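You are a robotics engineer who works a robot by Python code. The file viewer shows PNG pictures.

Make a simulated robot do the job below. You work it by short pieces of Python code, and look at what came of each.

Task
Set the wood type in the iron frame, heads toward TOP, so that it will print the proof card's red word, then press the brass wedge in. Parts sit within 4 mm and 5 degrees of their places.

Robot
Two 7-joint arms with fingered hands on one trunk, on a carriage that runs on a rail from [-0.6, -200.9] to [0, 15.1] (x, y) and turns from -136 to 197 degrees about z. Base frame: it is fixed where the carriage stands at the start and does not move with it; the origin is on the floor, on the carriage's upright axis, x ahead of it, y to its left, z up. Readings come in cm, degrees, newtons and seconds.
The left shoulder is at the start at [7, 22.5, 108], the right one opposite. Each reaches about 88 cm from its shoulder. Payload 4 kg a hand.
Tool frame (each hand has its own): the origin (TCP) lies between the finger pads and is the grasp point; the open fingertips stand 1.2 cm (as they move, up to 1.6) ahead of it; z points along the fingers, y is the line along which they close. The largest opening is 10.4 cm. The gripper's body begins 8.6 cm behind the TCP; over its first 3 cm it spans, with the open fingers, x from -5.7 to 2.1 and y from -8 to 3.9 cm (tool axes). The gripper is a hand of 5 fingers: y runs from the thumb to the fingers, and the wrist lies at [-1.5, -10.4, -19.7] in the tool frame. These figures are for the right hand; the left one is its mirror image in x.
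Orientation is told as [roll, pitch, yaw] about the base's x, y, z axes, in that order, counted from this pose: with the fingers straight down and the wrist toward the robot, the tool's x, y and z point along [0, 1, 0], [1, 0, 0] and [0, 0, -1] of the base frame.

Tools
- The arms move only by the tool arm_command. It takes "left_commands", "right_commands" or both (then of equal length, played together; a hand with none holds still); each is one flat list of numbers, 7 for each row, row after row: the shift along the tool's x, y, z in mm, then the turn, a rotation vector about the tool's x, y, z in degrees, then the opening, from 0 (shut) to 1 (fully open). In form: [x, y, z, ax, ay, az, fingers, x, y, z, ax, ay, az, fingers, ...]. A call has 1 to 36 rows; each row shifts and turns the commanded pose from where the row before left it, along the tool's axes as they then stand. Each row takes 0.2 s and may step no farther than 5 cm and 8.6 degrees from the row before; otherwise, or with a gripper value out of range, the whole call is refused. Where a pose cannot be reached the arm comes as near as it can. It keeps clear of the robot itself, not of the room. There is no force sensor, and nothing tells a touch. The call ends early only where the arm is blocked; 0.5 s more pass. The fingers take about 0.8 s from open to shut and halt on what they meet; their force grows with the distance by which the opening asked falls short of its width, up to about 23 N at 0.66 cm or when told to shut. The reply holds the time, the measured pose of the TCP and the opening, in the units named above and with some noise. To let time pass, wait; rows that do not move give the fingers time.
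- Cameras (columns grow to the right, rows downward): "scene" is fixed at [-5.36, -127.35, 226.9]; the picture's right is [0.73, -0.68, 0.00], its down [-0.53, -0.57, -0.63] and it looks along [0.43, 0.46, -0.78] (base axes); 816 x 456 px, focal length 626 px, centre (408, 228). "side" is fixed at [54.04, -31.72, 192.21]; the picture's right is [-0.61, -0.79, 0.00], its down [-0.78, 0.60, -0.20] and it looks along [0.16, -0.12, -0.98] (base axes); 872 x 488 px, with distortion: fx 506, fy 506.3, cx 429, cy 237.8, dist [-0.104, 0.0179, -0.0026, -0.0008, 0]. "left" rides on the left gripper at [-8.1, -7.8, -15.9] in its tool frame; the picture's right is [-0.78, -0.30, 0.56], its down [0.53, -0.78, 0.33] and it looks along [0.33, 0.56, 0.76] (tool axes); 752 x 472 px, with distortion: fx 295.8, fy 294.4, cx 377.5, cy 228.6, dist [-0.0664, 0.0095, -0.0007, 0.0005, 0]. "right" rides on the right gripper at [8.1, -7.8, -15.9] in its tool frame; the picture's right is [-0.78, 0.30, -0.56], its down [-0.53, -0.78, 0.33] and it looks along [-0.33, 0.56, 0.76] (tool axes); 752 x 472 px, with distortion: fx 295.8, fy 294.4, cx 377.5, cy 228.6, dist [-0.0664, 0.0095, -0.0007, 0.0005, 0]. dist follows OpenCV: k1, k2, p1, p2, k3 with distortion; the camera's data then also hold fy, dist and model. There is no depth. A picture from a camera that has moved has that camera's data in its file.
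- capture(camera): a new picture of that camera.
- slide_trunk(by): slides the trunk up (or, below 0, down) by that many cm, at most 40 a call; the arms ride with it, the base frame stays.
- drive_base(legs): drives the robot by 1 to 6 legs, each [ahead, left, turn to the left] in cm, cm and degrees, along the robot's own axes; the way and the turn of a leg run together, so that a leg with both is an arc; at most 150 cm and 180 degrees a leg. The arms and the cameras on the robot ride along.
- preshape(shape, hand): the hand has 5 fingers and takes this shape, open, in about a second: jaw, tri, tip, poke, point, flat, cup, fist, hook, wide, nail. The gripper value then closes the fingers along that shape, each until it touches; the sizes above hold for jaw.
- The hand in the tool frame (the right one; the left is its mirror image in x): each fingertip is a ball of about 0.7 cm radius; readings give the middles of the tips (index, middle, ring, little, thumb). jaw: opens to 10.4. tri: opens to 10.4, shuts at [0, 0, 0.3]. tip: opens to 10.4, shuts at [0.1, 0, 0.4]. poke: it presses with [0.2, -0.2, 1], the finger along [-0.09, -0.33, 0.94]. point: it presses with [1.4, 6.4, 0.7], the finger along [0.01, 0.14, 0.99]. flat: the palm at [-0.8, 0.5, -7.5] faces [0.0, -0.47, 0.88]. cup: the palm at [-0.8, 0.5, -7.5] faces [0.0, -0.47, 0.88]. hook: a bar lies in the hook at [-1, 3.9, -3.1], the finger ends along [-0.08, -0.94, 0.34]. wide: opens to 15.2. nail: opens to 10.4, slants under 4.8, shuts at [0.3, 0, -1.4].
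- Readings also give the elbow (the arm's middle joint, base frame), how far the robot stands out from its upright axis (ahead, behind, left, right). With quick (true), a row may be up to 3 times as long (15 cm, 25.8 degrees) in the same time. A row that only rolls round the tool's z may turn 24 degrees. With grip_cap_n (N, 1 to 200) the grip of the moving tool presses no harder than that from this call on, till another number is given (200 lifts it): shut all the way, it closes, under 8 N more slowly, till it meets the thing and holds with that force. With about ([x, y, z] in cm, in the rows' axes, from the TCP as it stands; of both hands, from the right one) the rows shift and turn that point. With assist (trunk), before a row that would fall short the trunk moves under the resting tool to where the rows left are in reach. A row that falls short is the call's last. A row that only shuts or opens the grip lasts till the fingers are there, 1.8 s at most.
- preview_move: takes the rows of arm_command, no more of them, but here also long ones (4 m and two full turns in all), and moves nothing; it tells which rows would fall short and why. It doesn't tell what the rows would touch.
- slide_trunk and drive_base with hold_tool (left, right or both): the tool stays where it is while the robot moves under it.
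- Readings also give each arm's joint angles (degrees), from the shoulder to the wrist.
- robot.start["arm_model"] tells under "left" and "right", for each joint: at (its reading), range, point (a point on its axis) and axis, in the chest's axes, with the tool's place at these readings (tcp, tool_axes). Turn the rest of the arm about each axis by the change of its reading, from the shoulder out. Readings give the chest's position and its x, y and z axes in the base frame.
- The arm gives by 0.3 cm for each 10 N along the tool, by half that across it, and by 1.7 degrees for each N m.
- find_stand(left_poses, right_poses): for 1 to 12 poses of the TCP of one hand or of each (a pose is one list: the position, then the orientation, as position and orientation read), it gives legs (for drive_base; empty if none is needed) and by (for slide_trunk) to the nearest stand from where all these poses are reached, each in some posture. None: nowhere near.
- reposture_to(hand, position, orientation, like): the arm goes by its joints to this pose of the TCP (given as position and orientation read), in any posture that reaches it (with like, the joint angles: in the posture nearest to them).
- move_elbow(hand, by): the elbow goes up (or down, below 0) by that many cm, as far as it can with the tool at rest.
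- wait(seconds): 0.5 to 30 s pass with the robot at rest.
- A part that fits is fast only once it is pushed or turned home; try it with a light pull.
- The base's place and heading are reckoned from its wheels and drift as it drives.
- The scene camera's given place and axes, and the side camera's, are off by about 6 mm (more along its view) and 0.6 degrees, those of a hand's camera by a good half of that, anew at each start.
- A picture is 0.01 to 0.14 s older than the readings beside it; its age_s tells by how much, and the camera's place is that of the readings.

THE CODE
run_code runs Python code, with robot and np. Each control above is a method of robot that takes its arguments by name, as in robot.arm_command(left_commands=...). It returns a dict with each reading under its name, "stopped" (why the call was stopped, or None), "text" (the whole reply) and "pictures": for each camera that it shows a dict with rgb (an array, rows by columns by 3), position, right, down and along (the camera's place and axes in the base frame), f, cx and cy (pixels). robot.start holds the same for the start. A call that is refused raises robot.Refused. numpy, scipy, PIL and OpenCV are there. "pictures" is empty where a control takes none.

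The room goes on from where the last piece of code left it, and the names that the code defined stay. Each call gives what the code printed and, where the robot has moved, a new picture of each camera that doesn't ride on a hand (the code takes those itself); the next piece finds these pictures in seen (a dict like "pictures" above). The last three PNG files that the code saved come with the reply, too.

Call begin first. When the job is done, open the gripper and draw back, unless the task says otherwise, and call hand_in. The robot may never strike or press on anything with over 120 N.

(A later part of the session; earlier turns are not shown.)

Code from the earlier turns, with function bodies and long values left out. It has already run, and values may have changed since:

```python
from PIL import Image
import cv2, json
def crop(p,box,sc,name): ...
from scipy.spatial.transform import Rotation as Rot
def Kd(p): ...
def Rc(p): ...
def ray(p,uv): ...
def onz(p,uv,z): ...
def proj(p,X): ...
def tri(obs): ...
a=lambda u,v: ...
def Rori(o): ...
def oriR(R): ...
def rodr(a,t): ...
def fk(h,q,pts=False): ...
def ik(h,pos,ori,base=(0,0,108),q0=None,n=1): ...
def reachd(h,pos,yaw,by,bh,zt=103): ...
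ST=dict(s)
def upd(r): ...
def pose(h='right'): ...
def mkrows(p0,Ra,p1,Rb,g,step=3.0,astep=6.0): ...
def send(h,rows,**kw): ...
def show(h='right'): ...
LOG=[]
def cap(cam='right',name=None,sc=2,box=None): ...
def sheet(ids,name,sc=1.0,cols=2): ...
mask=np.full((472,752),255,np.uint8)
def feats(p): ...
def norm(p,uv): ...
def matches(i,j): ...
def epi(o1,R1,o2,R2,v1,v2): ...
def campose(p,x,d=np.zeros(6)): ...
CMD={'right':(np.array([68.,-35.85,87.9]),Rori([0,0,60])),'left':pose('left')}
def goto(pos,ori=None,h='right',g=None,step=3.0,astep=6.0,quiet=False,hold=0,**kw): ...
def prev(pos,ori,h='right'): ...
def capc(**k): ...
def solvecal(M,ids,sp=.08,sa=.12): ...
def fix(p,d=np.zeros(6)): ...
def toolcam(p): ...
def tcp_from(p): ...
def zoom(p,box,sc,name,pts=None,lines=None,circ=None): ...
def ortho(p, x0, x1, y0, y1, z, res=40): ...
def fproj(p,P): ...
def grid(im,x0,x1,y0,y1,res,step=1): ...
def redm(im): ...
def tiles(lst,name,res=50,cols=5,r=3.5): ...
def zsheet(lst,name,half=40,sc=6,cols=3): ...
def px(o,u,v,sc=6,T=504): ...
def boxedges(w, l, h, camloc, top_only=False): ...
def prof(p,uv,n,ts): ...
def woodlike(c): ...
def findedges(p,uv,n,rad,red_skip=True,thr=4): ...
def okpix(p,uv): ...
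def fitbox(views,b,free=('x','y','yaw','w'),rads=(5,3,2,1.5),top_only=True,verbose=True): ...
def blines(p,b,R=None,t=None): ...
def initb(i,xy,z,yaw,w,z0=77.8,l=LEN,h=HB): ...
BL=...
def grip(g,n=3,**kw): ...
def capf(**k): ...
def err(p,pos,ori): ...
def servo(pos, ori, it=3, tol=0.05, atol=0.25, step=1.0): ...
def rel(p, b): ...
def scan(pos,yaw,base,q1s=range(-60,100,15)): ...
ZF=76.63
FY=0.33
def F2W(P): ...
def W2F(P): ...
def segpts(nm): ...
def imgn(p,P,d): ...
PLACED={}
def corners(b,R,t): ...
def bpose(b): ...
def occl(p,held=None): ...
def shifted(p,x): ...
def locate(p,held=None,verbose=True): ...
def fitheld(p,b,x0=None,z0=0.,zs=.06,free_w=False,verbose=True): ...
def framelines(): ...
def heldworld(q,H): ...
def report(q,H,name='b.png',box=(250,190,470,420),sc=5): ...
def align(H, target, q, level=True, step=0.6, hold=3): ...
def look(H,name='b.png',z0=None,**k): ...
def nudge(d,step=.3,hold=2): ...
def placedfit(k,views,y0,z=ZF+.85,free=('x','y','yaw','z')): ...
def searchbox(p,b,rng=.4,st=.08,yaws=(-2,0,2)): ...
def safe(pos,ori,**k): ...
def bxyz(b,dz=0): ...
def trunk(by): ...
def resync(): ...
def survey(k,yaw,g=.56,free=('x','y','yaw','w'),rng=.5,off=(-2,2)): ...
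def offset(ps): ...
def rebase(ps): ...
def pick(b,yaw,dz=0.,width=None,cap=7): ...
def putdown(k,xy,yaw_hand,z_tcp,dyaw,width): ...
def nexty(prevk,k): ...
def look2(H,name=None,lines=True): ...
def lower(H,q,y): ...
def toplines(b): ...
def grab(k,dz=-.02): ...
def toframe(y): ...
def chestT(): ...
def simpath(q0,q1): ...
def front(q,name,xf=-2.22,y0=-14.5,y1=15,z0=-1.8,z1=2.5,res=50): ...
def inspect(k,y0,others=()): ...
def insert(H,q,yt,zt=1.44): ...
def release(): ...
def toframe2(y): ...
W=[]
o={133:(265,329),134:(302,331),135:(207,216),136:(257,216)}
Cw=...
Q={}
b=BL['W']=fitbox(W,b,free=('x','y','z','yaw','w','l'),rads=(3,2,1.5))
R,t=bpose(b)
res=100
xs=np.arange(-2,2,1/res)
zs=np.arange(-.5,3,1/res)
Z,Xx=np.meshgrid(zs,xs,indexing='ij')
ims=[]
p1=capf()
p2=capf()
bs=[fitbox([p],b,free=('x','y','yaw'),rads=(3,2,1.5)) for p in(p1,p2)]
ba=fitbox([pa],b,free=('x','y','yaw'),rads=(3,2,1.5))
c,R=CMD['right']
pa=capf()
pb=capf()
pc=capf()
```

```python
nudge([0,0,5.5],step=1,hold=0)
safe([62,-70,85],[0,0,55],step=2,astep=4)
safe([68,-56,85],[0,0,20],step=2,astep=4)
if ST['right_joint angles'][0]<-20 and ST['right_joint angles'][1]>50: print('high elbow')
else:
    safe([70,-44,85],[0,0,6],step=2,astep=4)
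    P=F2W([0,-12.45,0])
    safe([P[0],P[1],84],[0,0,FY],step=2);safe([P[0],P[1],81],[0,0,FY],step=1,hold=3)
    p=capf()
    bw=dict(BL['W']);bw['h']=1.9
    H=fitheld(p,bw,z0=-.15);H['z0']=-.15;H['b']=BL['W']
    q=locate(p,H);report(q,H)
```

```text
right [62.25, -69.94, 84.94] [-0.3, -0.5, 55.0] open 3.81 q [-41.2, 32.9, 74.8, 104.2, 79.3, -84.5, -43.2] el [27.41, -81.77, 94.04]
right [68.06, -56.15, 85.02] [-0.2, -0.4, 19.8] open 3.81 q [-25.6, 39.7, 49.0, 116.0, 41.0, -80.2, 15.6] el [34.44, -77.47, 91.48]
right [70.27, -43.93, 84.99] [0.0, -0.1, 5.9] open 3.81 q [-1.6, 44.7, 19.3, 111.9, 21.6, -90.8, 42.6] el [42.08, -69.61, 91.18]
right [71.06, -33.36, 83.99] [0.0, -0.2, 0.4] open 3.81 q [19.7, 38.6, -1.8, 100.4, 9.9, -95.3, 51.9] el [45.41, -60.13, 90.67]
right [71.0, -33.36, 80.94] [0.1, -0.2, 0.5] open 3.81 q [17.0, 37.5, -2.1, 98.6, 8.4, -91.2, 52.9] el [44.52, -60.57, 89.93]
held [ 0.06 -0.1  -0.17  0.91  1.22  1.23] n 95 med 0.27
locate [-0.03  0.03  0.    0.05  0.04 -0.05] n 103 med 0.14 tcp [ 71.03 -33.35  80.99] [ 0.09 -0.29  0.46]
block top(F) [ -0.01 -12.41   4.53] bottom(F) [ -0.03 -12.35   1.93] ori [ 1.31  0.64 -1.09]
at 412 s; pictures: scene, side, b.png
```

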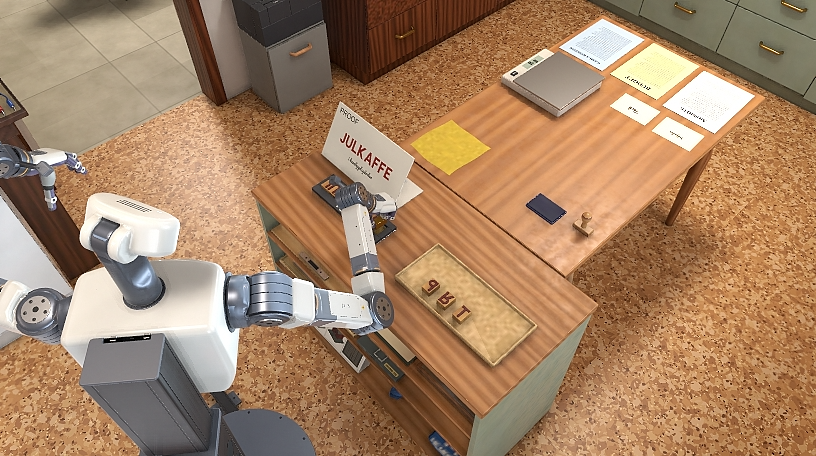

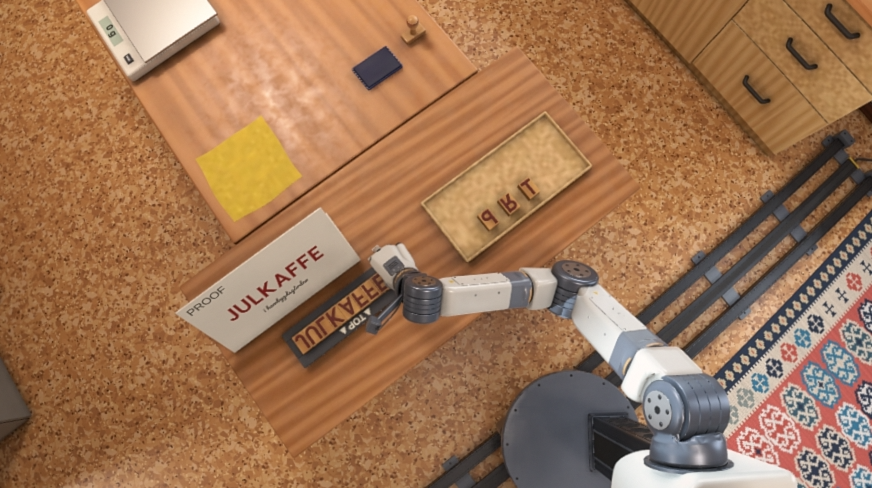

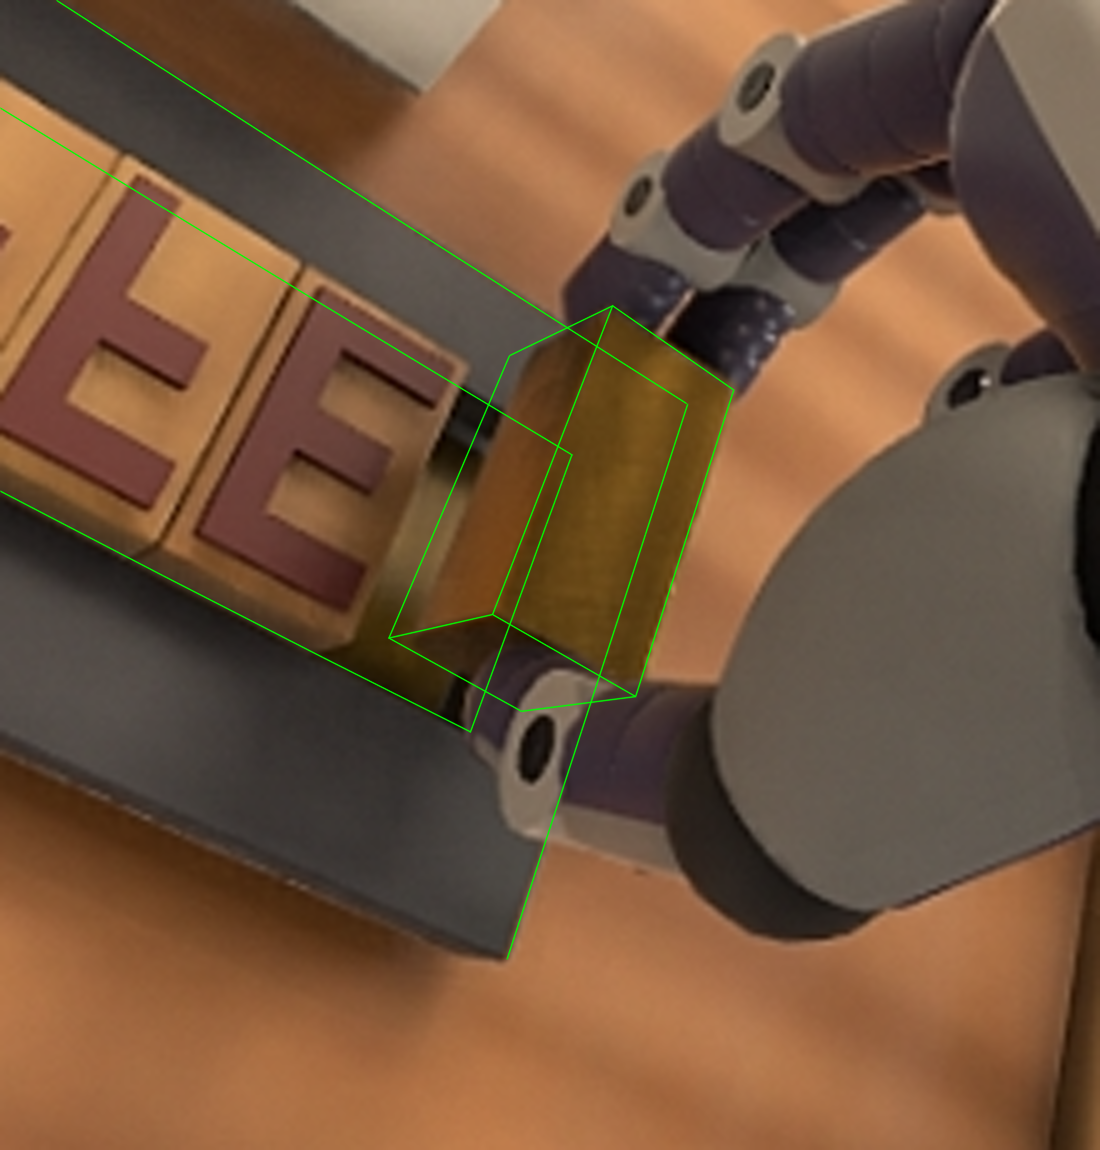

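```python
H['x'][3:5]*=.5;H['R']=Rot.from_rotvec(np.radians(H['x'][3:6])).as_matrix()
align(H,[0,-12.44,1.3],q);q=look2(H)
align(H,[0,-12.44,.35],q,level=False);q=look2(H)
R,t,bot=heldworld(q,H);e=W2F(bot)-[0,-12.44,.35]
if abs(e[0])>.03 or abs(e[1])>.06:
    nudge([-e[0],-e[1],0]);q=look2(H)
report(q,H,'a.png')
nudge([0,0,-.75],step=.2);q=look2(H,'b.png');print(ST['right_fingertips'])
```

```text
locate [-0.01  0.03 -0.    0.04  0.04 -0.01] n 102 med 0.14 tcp [ 71.13 -33.42  80.35] [-0.74 -0.19  1.42]
block top(F) [  0.09 -12.49   3.89] bottom(F) [  0.08 -12.49   1.29] ori [-0.13  0.26 -0.15]
locate [ 0.   -0.1   0.08  0.03  0.03 -0.  ] n 94 med 0.14 tcp [ 70.94 -33.32  79.45] [-0.65 -0.27  1.41]
block top(F) [ -0.1  -12.39   2.99] bottom(F) [ -0.11 -12.39   0.39] ori [-0.04  0.18 -0.16]
locate [ 0.01 -0.07  0.01  0.01  0.02  0.03] n 95 med 0.14 tcp [ 71.04 -33.4   79.38] [-0.64 -0.21  1.41]
block top(F) [ -0.   -12.47   2.92] bottom(F) [ -0.01 -12.47   0.32] ori [-0.03  0.24 -0.15]
block top(F) [ -0.   -12.47   2.92] bottom(F) [ -0.01 -12.47   0.32] ori [-0.03  0.24 -0.15]
locate [-0.02 -0.04  0.01  0.06  0.01 -0.04] n 95 med 0.13 tcp [ 71.14 -33.35  79.04] [-0.57 -0.77  1.36]
block top(F) [  0.09 -12.41   2.58] bottom(F) [  0.11 -12.41  -0.02] ori [ 0.05 -0.32 -0.21]
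[[0.88, 2.58, 0.39], [-0.91, 2.55, 0.42], [-2.54, -0.42, -6.5], [-3.74, -0.54, -7.15], [0.01, -2.79, 0.4]]
at 416 s; pictures: scene, side, a.png, b.png
```

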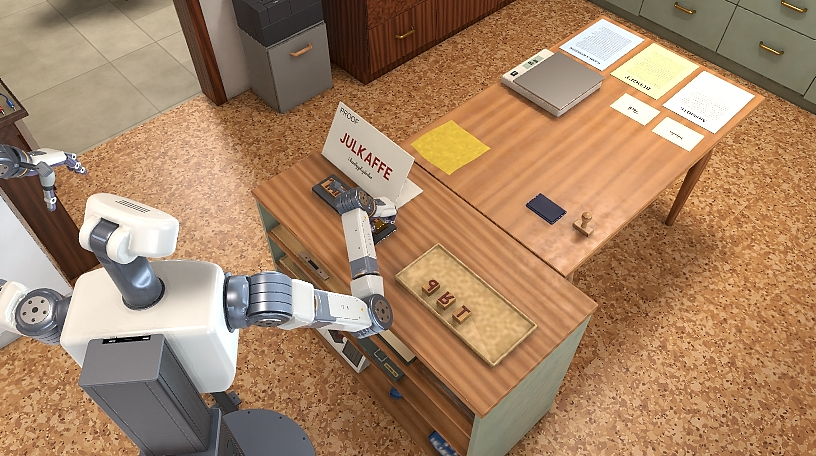

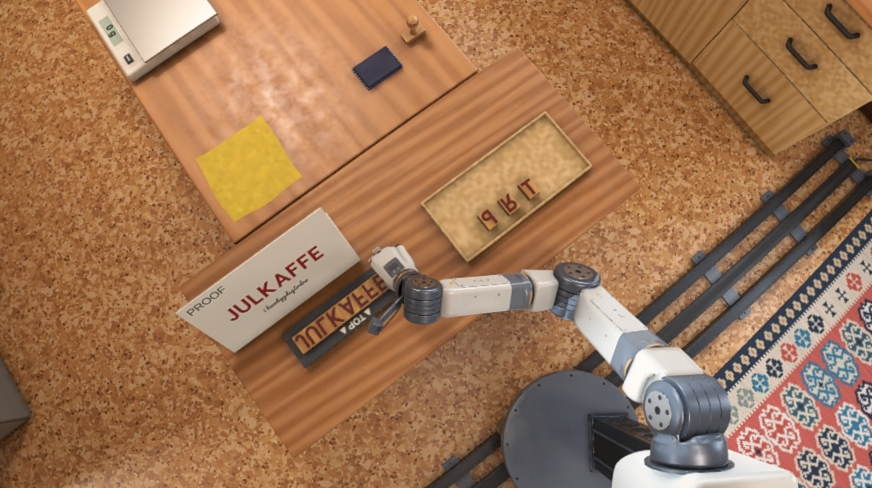

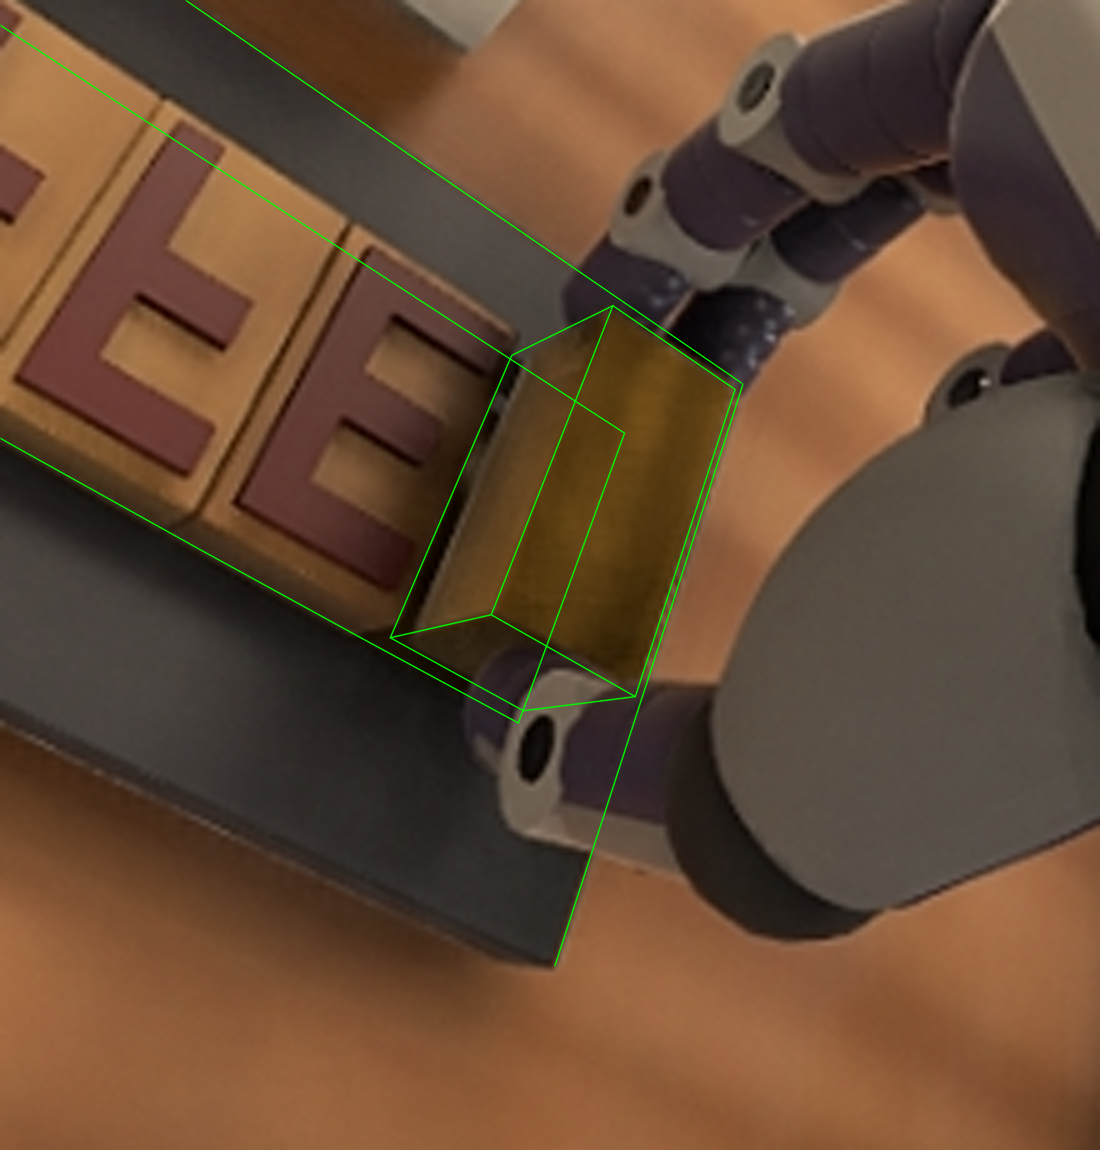

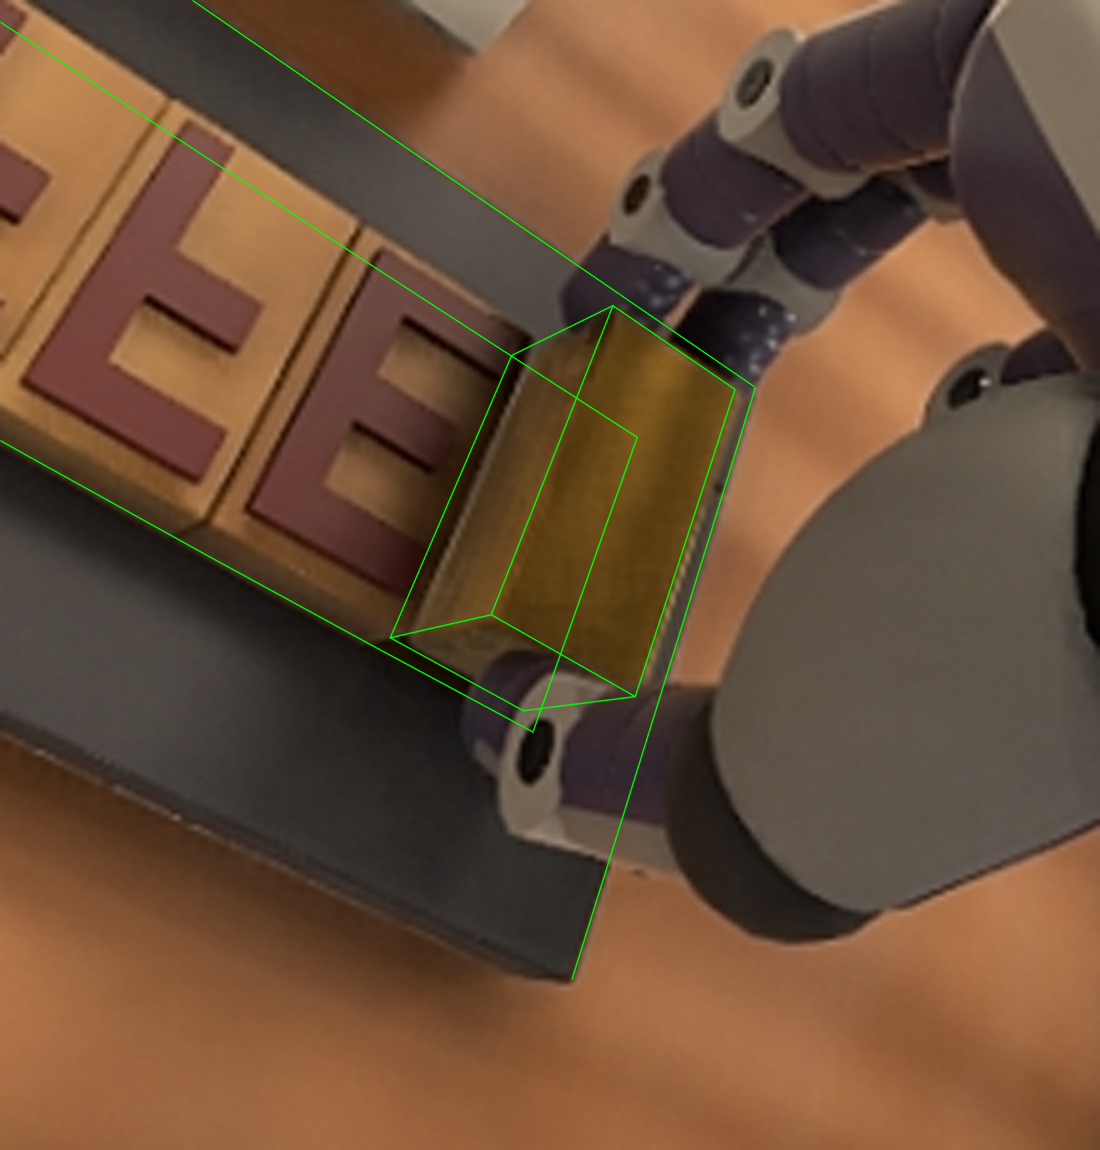

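```python
qc=q
nudge([0,0,.5],step=.25);q=look2(H)
def bright(q,box=(315,240,395,345),sc=9,g=.5):
    im=zoom(q,box,sc,None).astype(float)/255;return (np.clip(im*2.2,0,1)**g*255).astype(np.uint8)
Image.fromarray(np.hstack([bright(qc,g=.8),bright(q,g=.8)])).save('a.png')
```

```text
locate [-0.1  -0.01 -0.05  0.08  0.02 -0.11] n 96 med 0.13 tcp [ 71.13 -33.36  79.15] [-0.67 -0.35  1.4 ]
block top(F) [  0.08 -12.42   2.69] bottom(F) [  0.08 -12.43   0.09] ori [-0.06  0.1  -0.17]
at 417 s; pictures: scene, side, a.png
```

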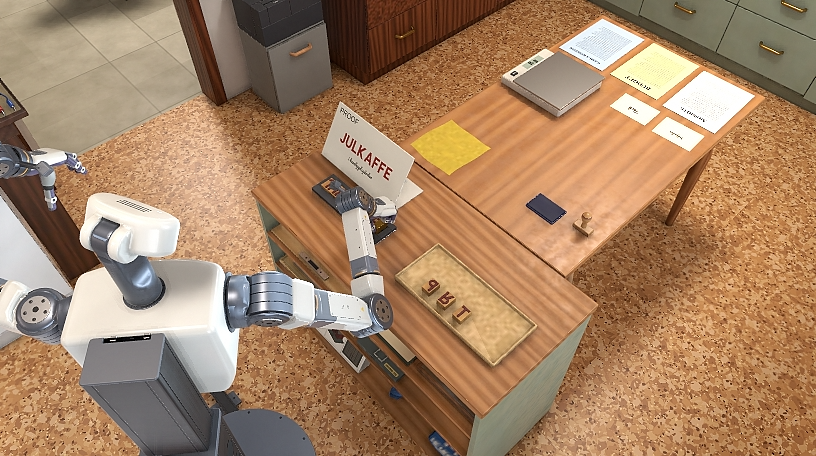

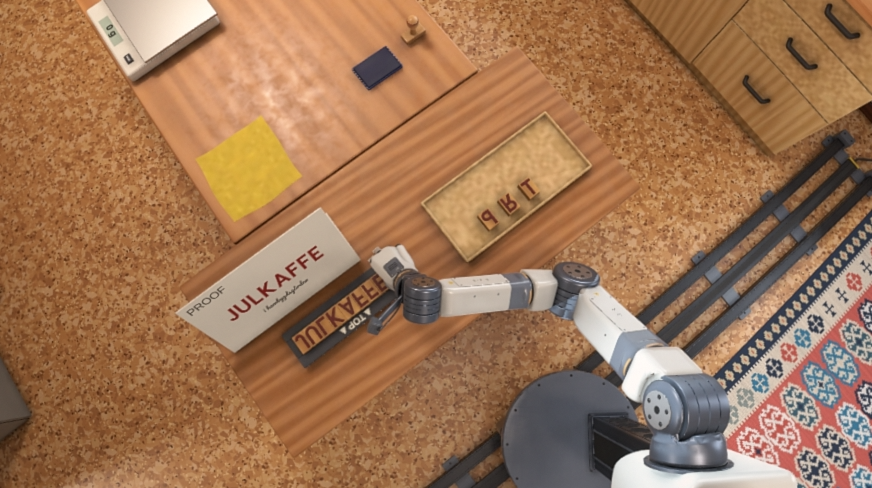

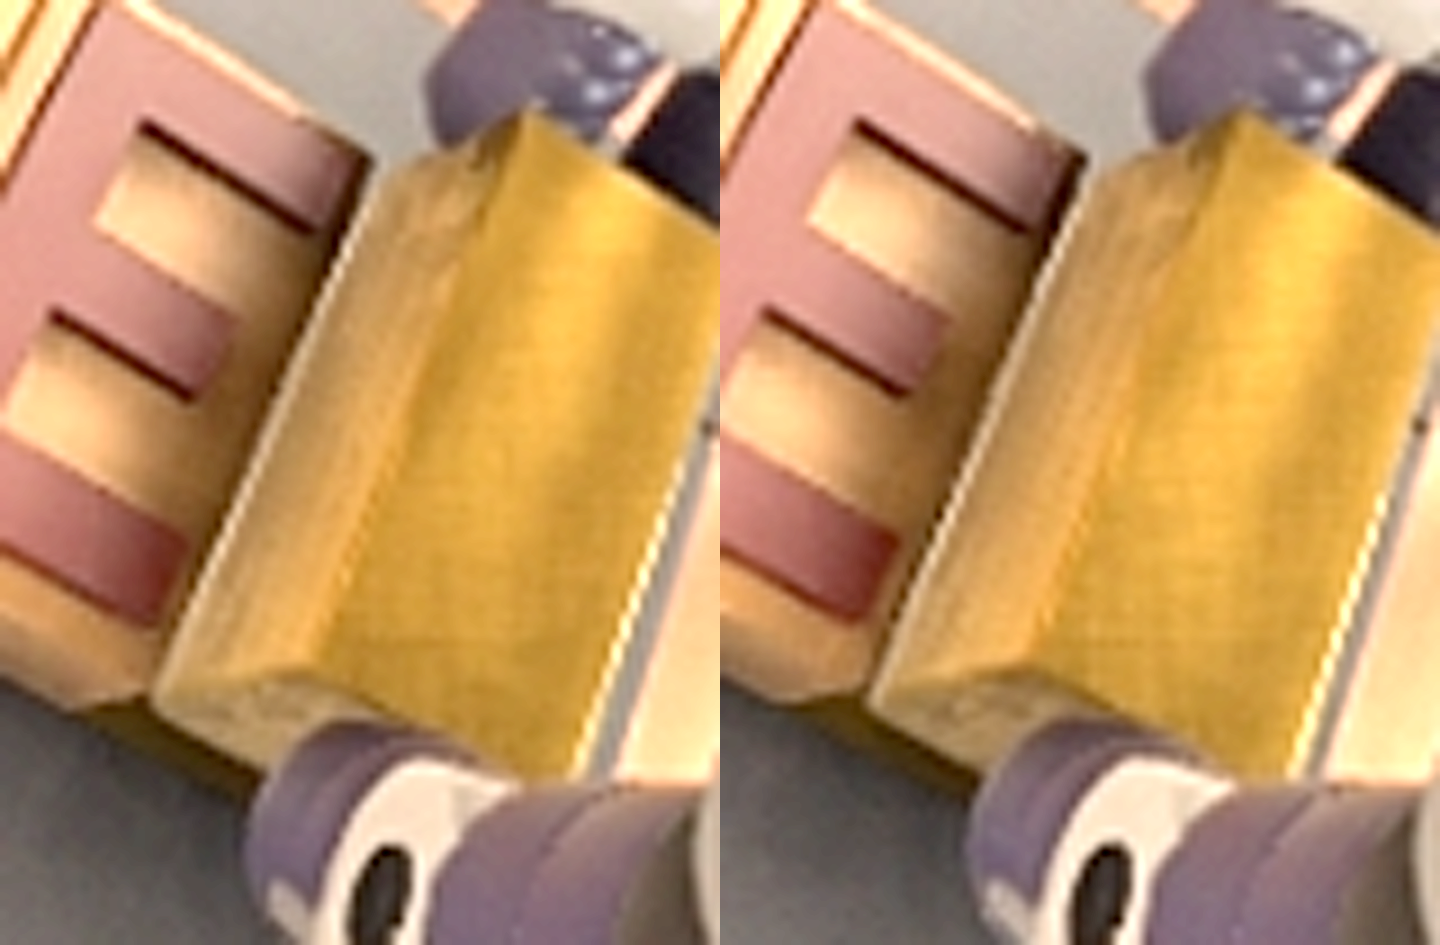

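```python
pb_=lambda u,v:(315+((u%720)+.5)/9-.5,240+(v+.5)/9-.5)
print('contact view: wedge near foot',[W2F(onz(qc,pb_(*x),ZF)) for x in[(162,714),(250,765)]])
print('bar edge',[W2F(onz(qc,pb_(*x),ZF)) for x in[(100,735),(235,810)]])
print('far corner at z0,0.7',[W2F(onz(qc,pb_(385,178),ZF+z)) for z in(0,.7)])
print('top corners',[W2F(onz(qc,pb_(*x),ZF+2.6)) for x in[(530,108),(305,665),(715,228)]])
```

```text
contact view: wedge near foot [array([ -2.05, -11.68,   0.  ]), array([ -2.07, -12.47,   0.  ])]
bar edge [array([ -2.39, -11.31,   0.  ]), array([ -2.4 , -12.49,   0.  ])]
far corner at z0,0.7 [array([  2.64, -11.7 ,   0.  ]), array([  2.24, -11.41,   0.7 ])]
top corners [array([  2.29, -11.46,   2.6 ]), array([ -2.15, -11.38,   2.6 ]), array([  2.34, -13.24,   2.6 ])]
at 417 s; pictures: none, as the robot has not moved
```

```python
nudge([0,0,.15],step=.2);nudge([-.16,0,0]);q=look2(H)
Image.fromarray(bright(q,g=.8)).save('a.png')
nudge([0,0,-.5],step=.17);q=look2(H,'b.png')
```

```text
locate [-0.1  -0.03 -0.07  0.03  0.01 -0.08] n 96 med 0.13 tcp [ 71.05 -33.36  79.31] [-0.54 -0.34  1.43]
block top(F) [  0.   -12.43   2.85] bottom(F) [ -0.   -12.43   0.25] ori [ 0.07  0.11 -0.13]
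locate [-0.09 -0.09 -0.01  0.05  0.01 -0.03] n 99 med 0.13 tcp [ 71.01 -33.41  78.85] [-0.62 -0.33  1.39]
block top(F) [ -0.04 -12.48   2.39] bottom(F) [ -0.04 -12.48  -0.21] ori [-0.    0.12 -0.18]
at 420 s; pictures: scene, side, a.png, b.png
```

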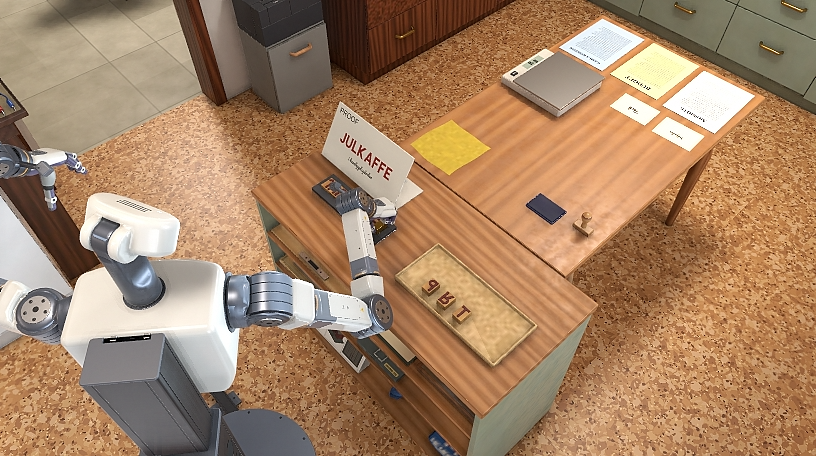

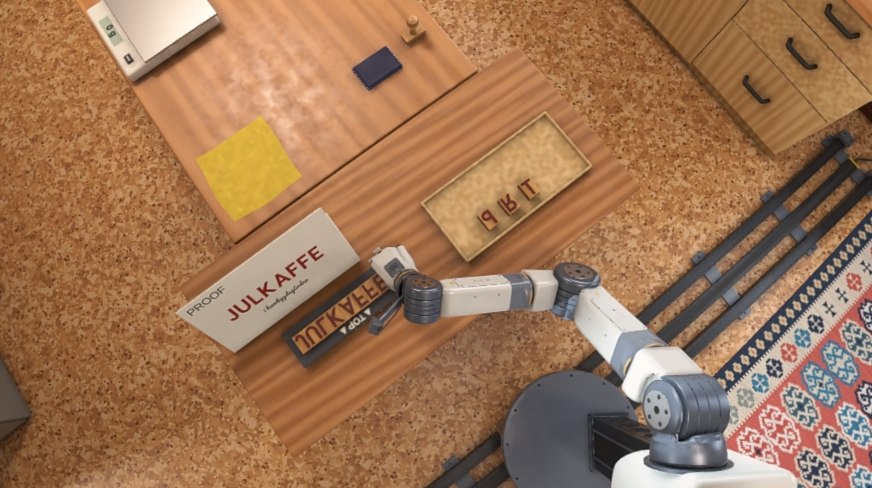

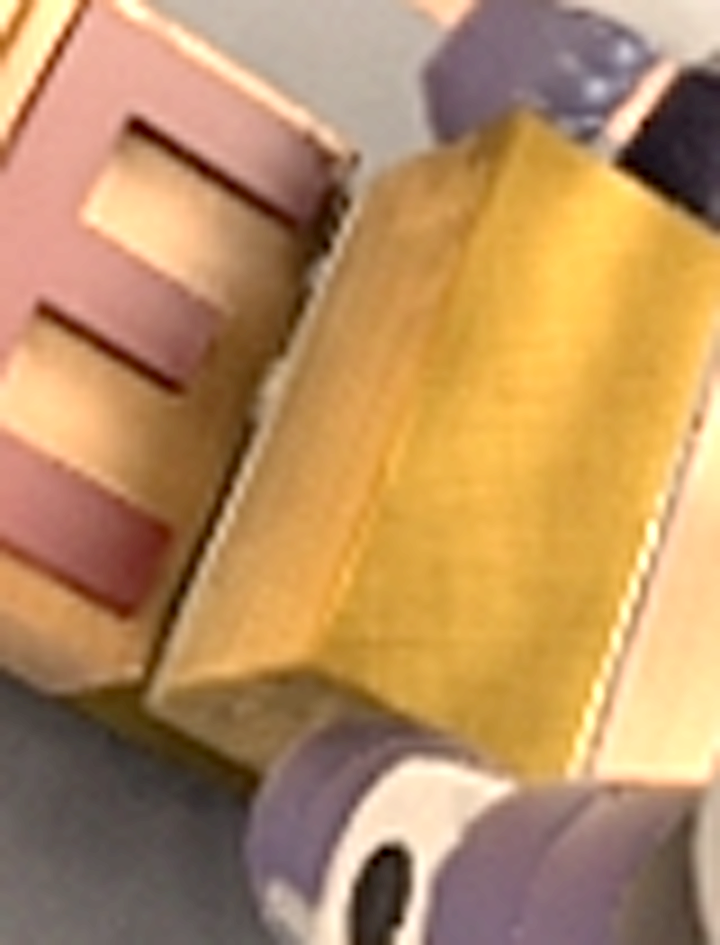

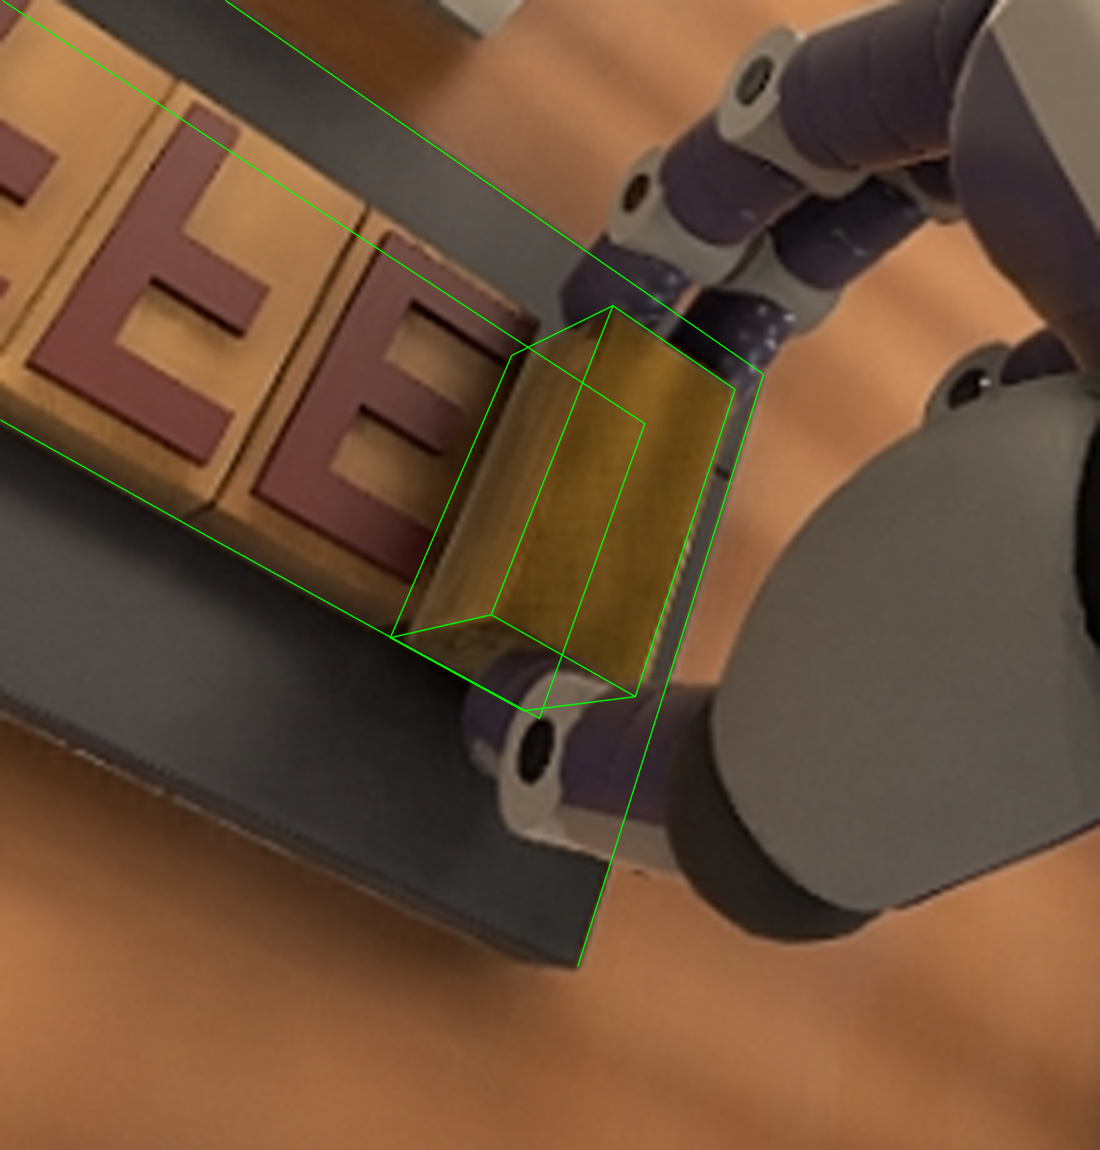

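```python
for i in range(3):
    z=q['t'][2];nudge([0,0,-.27],step=.14);q=look2(H,'b.png');print('   moved',round(z-q['t'][2],2),'cmd',CMD['right'][0],ST['right_opening'])
    if z-q['t'][2]<.13:break
```

```text
locate [-0.05 -0.1  -0.03  0.02  0.02 -0.01] n 102 med 0.13 tcp [ 70.97 -33.33  78.53] [-0.61 -0.39  1.41]
block top(F) [ -0.07 -12.4    2.07] bottom(F) [ -0.08 -12.39  -0.53] ori [ 0.01  0.06 -0.15]
   moved 0.31 cmd [ 70.82 -33.36  78.56] 3.8
locate [-0.04 -0.1   0.05  0.03  0.02  0.01] n 102 med 0.13 tcp [ 70.96 -33.42  78.33] [-0.62 -0.42  1.38]
block top(F) [ -0.08 -12.48   1.87] bottom(F) [ -0.09 -12.48  -0.73] ori [-0.01  0.03 -0.18]
   moved 0.21 cmd [ 70.82 -33.36  78.29] 3.8
locate [ 0.05 -0.11  0.06  0.02  0.01 -0.  ] n 129 med 0.13 tcp [ 71.03 -33.41  78.11] [-0.59 -0.39  1.42]
block top(F) [ -0.02 -12.48   1.65] bottom(F) [ -0.02 -12.48  -0.95] ori [ 0.03  0.06 -0.14]
   moved 0.21 cmd [ 70.82 -33.36  78.02] 3.81
at 422 s; pictures: scene, side, b.png
```

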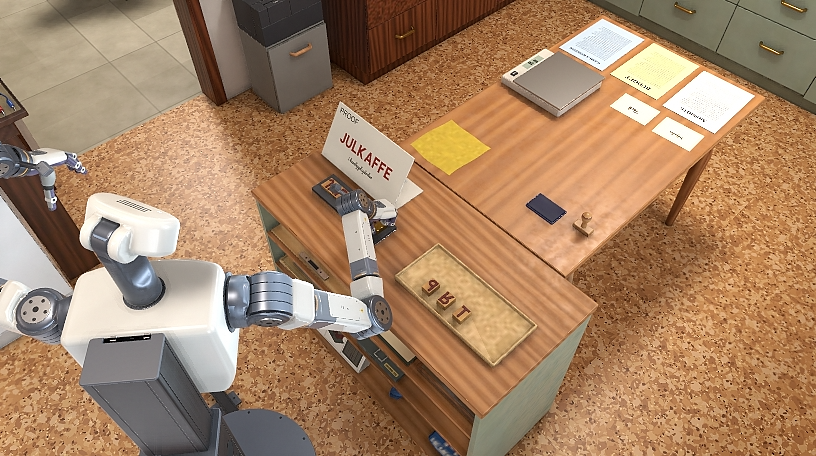

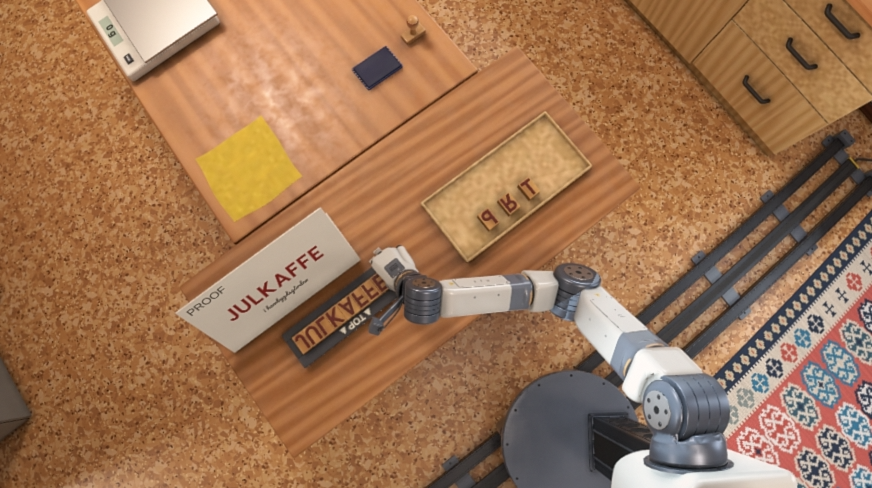

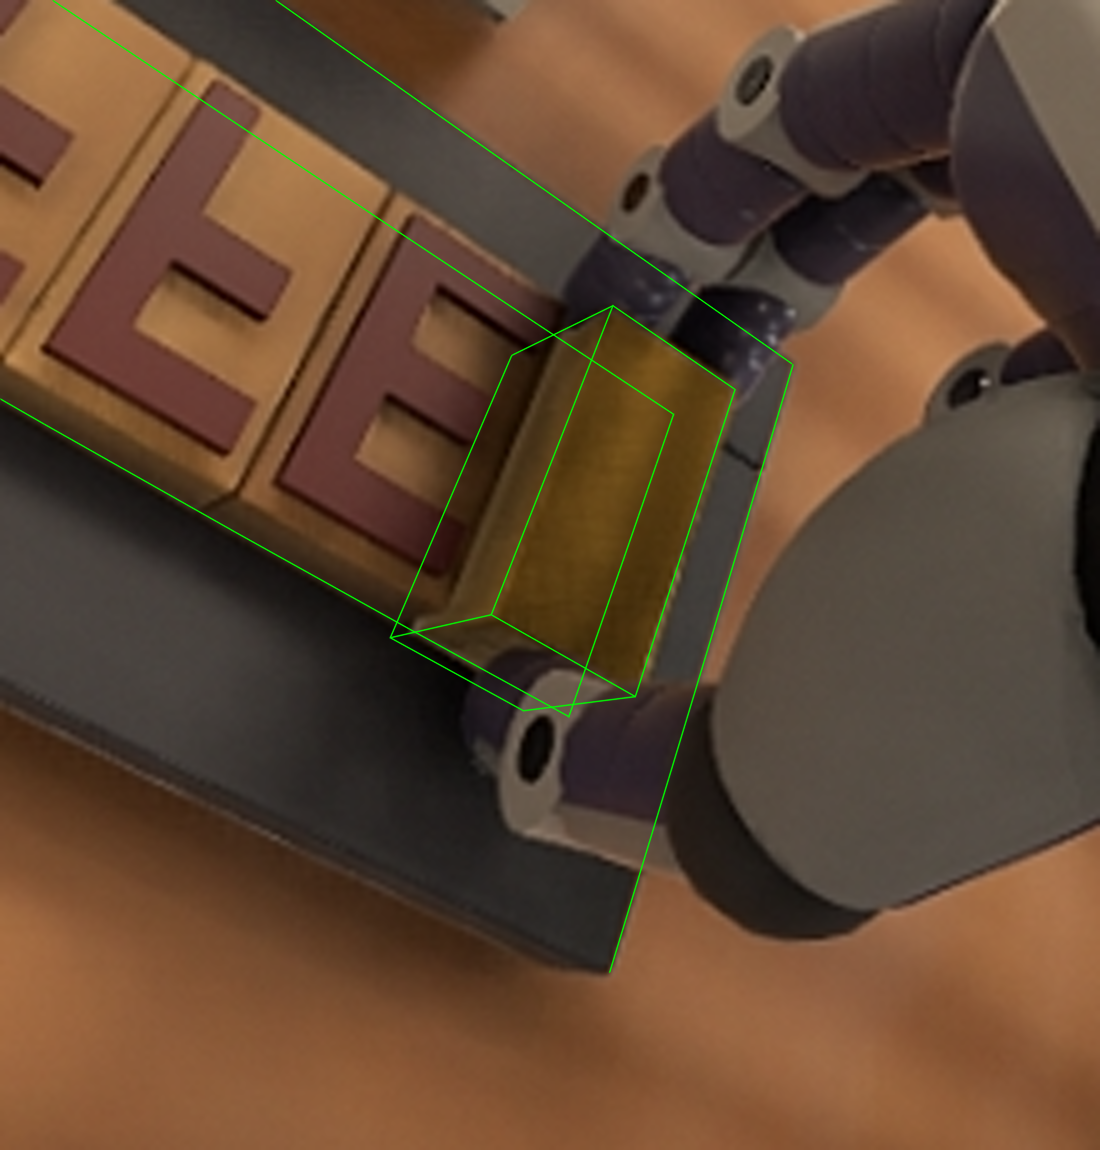

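```python
release()
def wedgeviews():
    qs=[]
    for P,o in [([69,-36,84],[0,0,0]),([72,-42,85],[0,0,15]),([61,-36,82],[0,-30,0])]:
        if o[1]: safe([64,-37,85],[0,-12,0],quiet=True)
        safe(P,o,hold=3,quiet=True);qs.append(locate(capf()))
    for q in qs:q['mask']=mask
    b=dict(PLACED['W']);b=fitbox(qs,b,free=('x','y','z','yaw'),rads=(4,3,2,1.5));PLACED['W']=b
    print('W in frame',W2F(bxyz(b)),b['yaw']-FY)
    Image.fromarray(ortho(qs[1],66.5,75.5,-37,-5,ZF+.82,45)).save('c.png')
    front(qs[2],'a.png',y0=-16.5,y1=12,z1=3.5)
    zsheet([(q,bxyz(b),toplines(b)) for q in qs],'b.png',half=60,sc=4,cols=3)
    return qs
P=F2W([0,-12.46,1.5]);PLACED['W']=dict(BL['W'],x=P[0],y=P[1],z=P[2],yaw=FY)
qs=wedgeviews()
```

```text
grip 0.53 open 5.46 [[0.9, 3.44, 0.42], [-0.8, 3.47, 0.35], [0.02, -3.56, 0.27]] [71.03, -33.44, 78.11]
locate [-0.02 -0.05  0.03  0.03  0.02 -0.03] n 128 med 0.11 tcp [ 69.11 -36.05  84.1 ] [-0.04 -0.6   0.13]
locate [ 0.07  0.08 -0.06  0.01 -0.03  0.05] n 125 med 0.1 tcp [ 72.08 -42.    84.97] [-0.08 -0.25 15.14]
locate [-0.05 -0.12  0.02  0.01  0.    0.  ] n 59 med 0.09 tcp [ 60.96 -36.03  81.96] [  0.04 -30.08  -0.22]
{'x': 70.87, 'y': -33.41, 'z': 78.12, 'yaw': 1.29, 'w': 2.15, 'l': 4.4, 'h': 2.6} n 154 med 0.22
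W in frame [ -0.07 -12.53   1.49] 0.9626226053348328
at 430 s; pictures: scene, side, c.png, a.png, b.png
```

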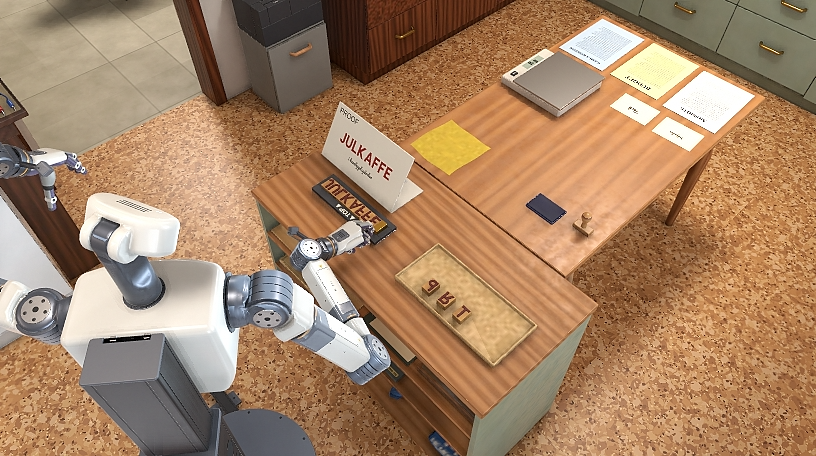

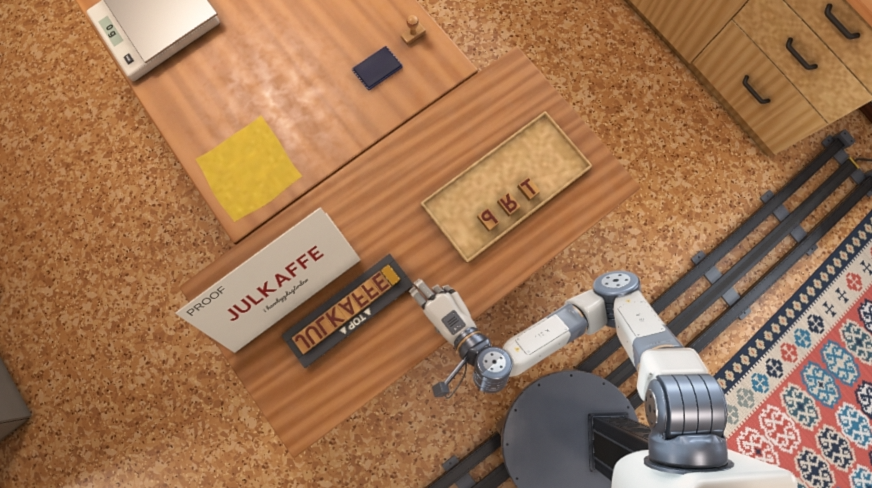

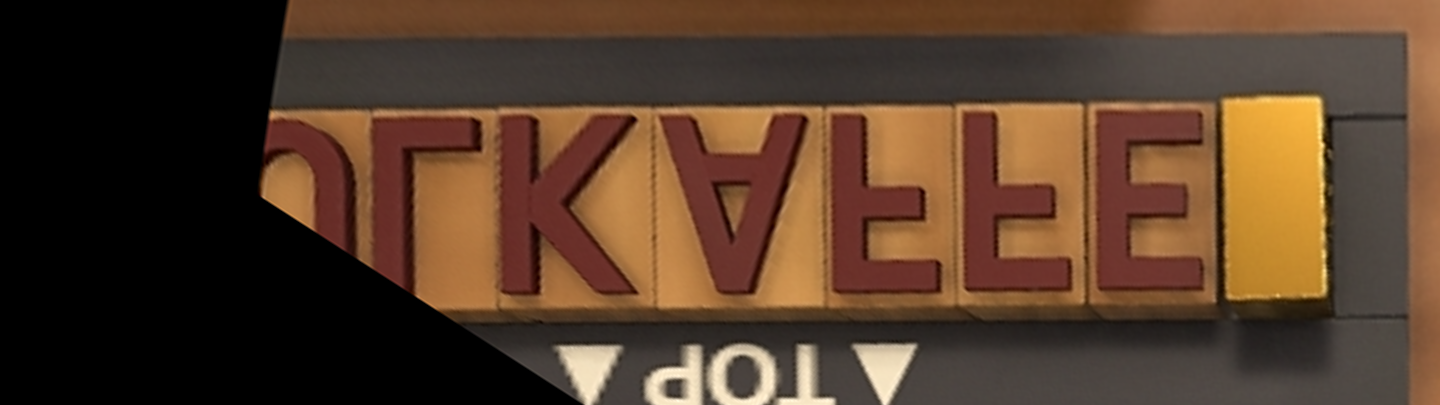

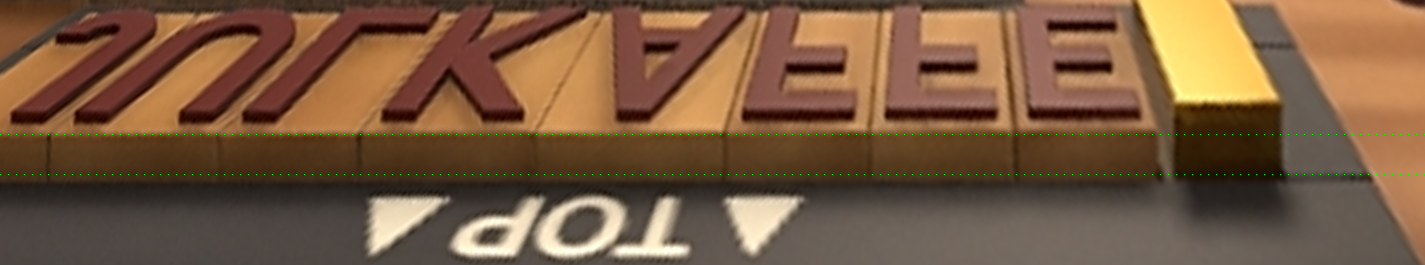

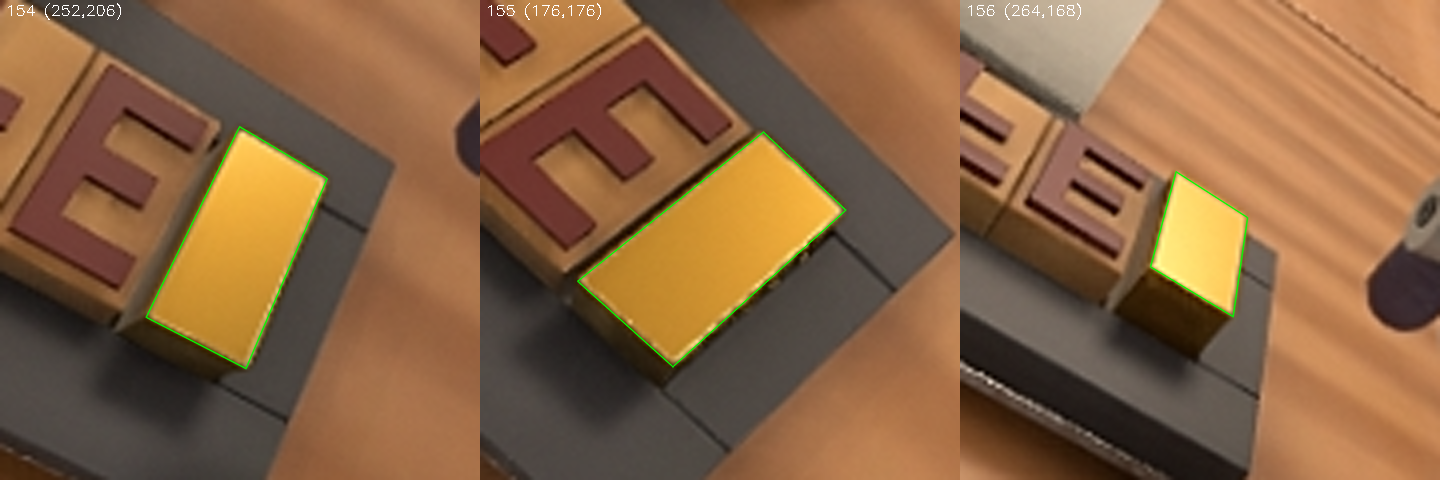

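```python
safe([64,-37,86],[0,-12,0],quiet=True)
w=bxyz(PLACED['W'])
safe([w[0],w[1],86],[0,0,0])
r=upd(robot.preshape(shape='poke',hand='right'));print(ST['right_fingertips'],ST['right_opening'],ST['right_shape'])
safe([w[0]+.1,w[1]-.2,80.3],[0,0,0],step=1.2,hold=3);print(ST['right_fingertips'],ST['right_opening'])
p=capf();q=locate(p)
tips=np.array(ST['right_fingertips']);print(W2F(tips@q['R'].T+q['t']))
zoom(q,(250,170,490,420),4,'a.png')
```

```text
right [71.08, -33.49, 86.05] [0.0, -0.1, 0.2] open 5.51 q [21.6, 37.7, 0.3, 101.6, 9.2, -98.8, 49.1] el [45.62, -59.1, 90.61]
[[0.18, 0.18, 0.3], [-0.94, -0.39, -4.24], [-2.45, -0.75, -5.29], [-3.9, -0.88, -5.65], [1.09, 0.04, -3.9]] 0.02 poke
right [71.06, -33.67, 80.26] [0.0, -0.2, 0.2] open 0.02 q [16.2, 35.5, 0.0, 98.3, 6.5, -90.7, 51.2] el [43.57, -60.16, 89.03]
[[0.24, 0.07, 0.3], [-0.88, -0.35, -4.65], [-2.57, -0.69, -5.58], [-3.71, -0.96, -6.21], [0.58, -0.3, -4.06]] 0.02
locate [-0.04 -0.02 -0.04  0.29  0.01 -0.02] n 109 med 0.15 tcp [ 71.11 -33.68  80.29] [ 0.23 -0.26  0.23]
[[  0.24 -12.56   3.36]
 [ -0.21 -13.7    8.3 ]
 [ -0.55 -15.39   9.22]
 [ -0.83 -16.54   9.85]
 [ -0.15 -12.24   7.72]]
at 436 s; pictures: scene, side, a.png
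```

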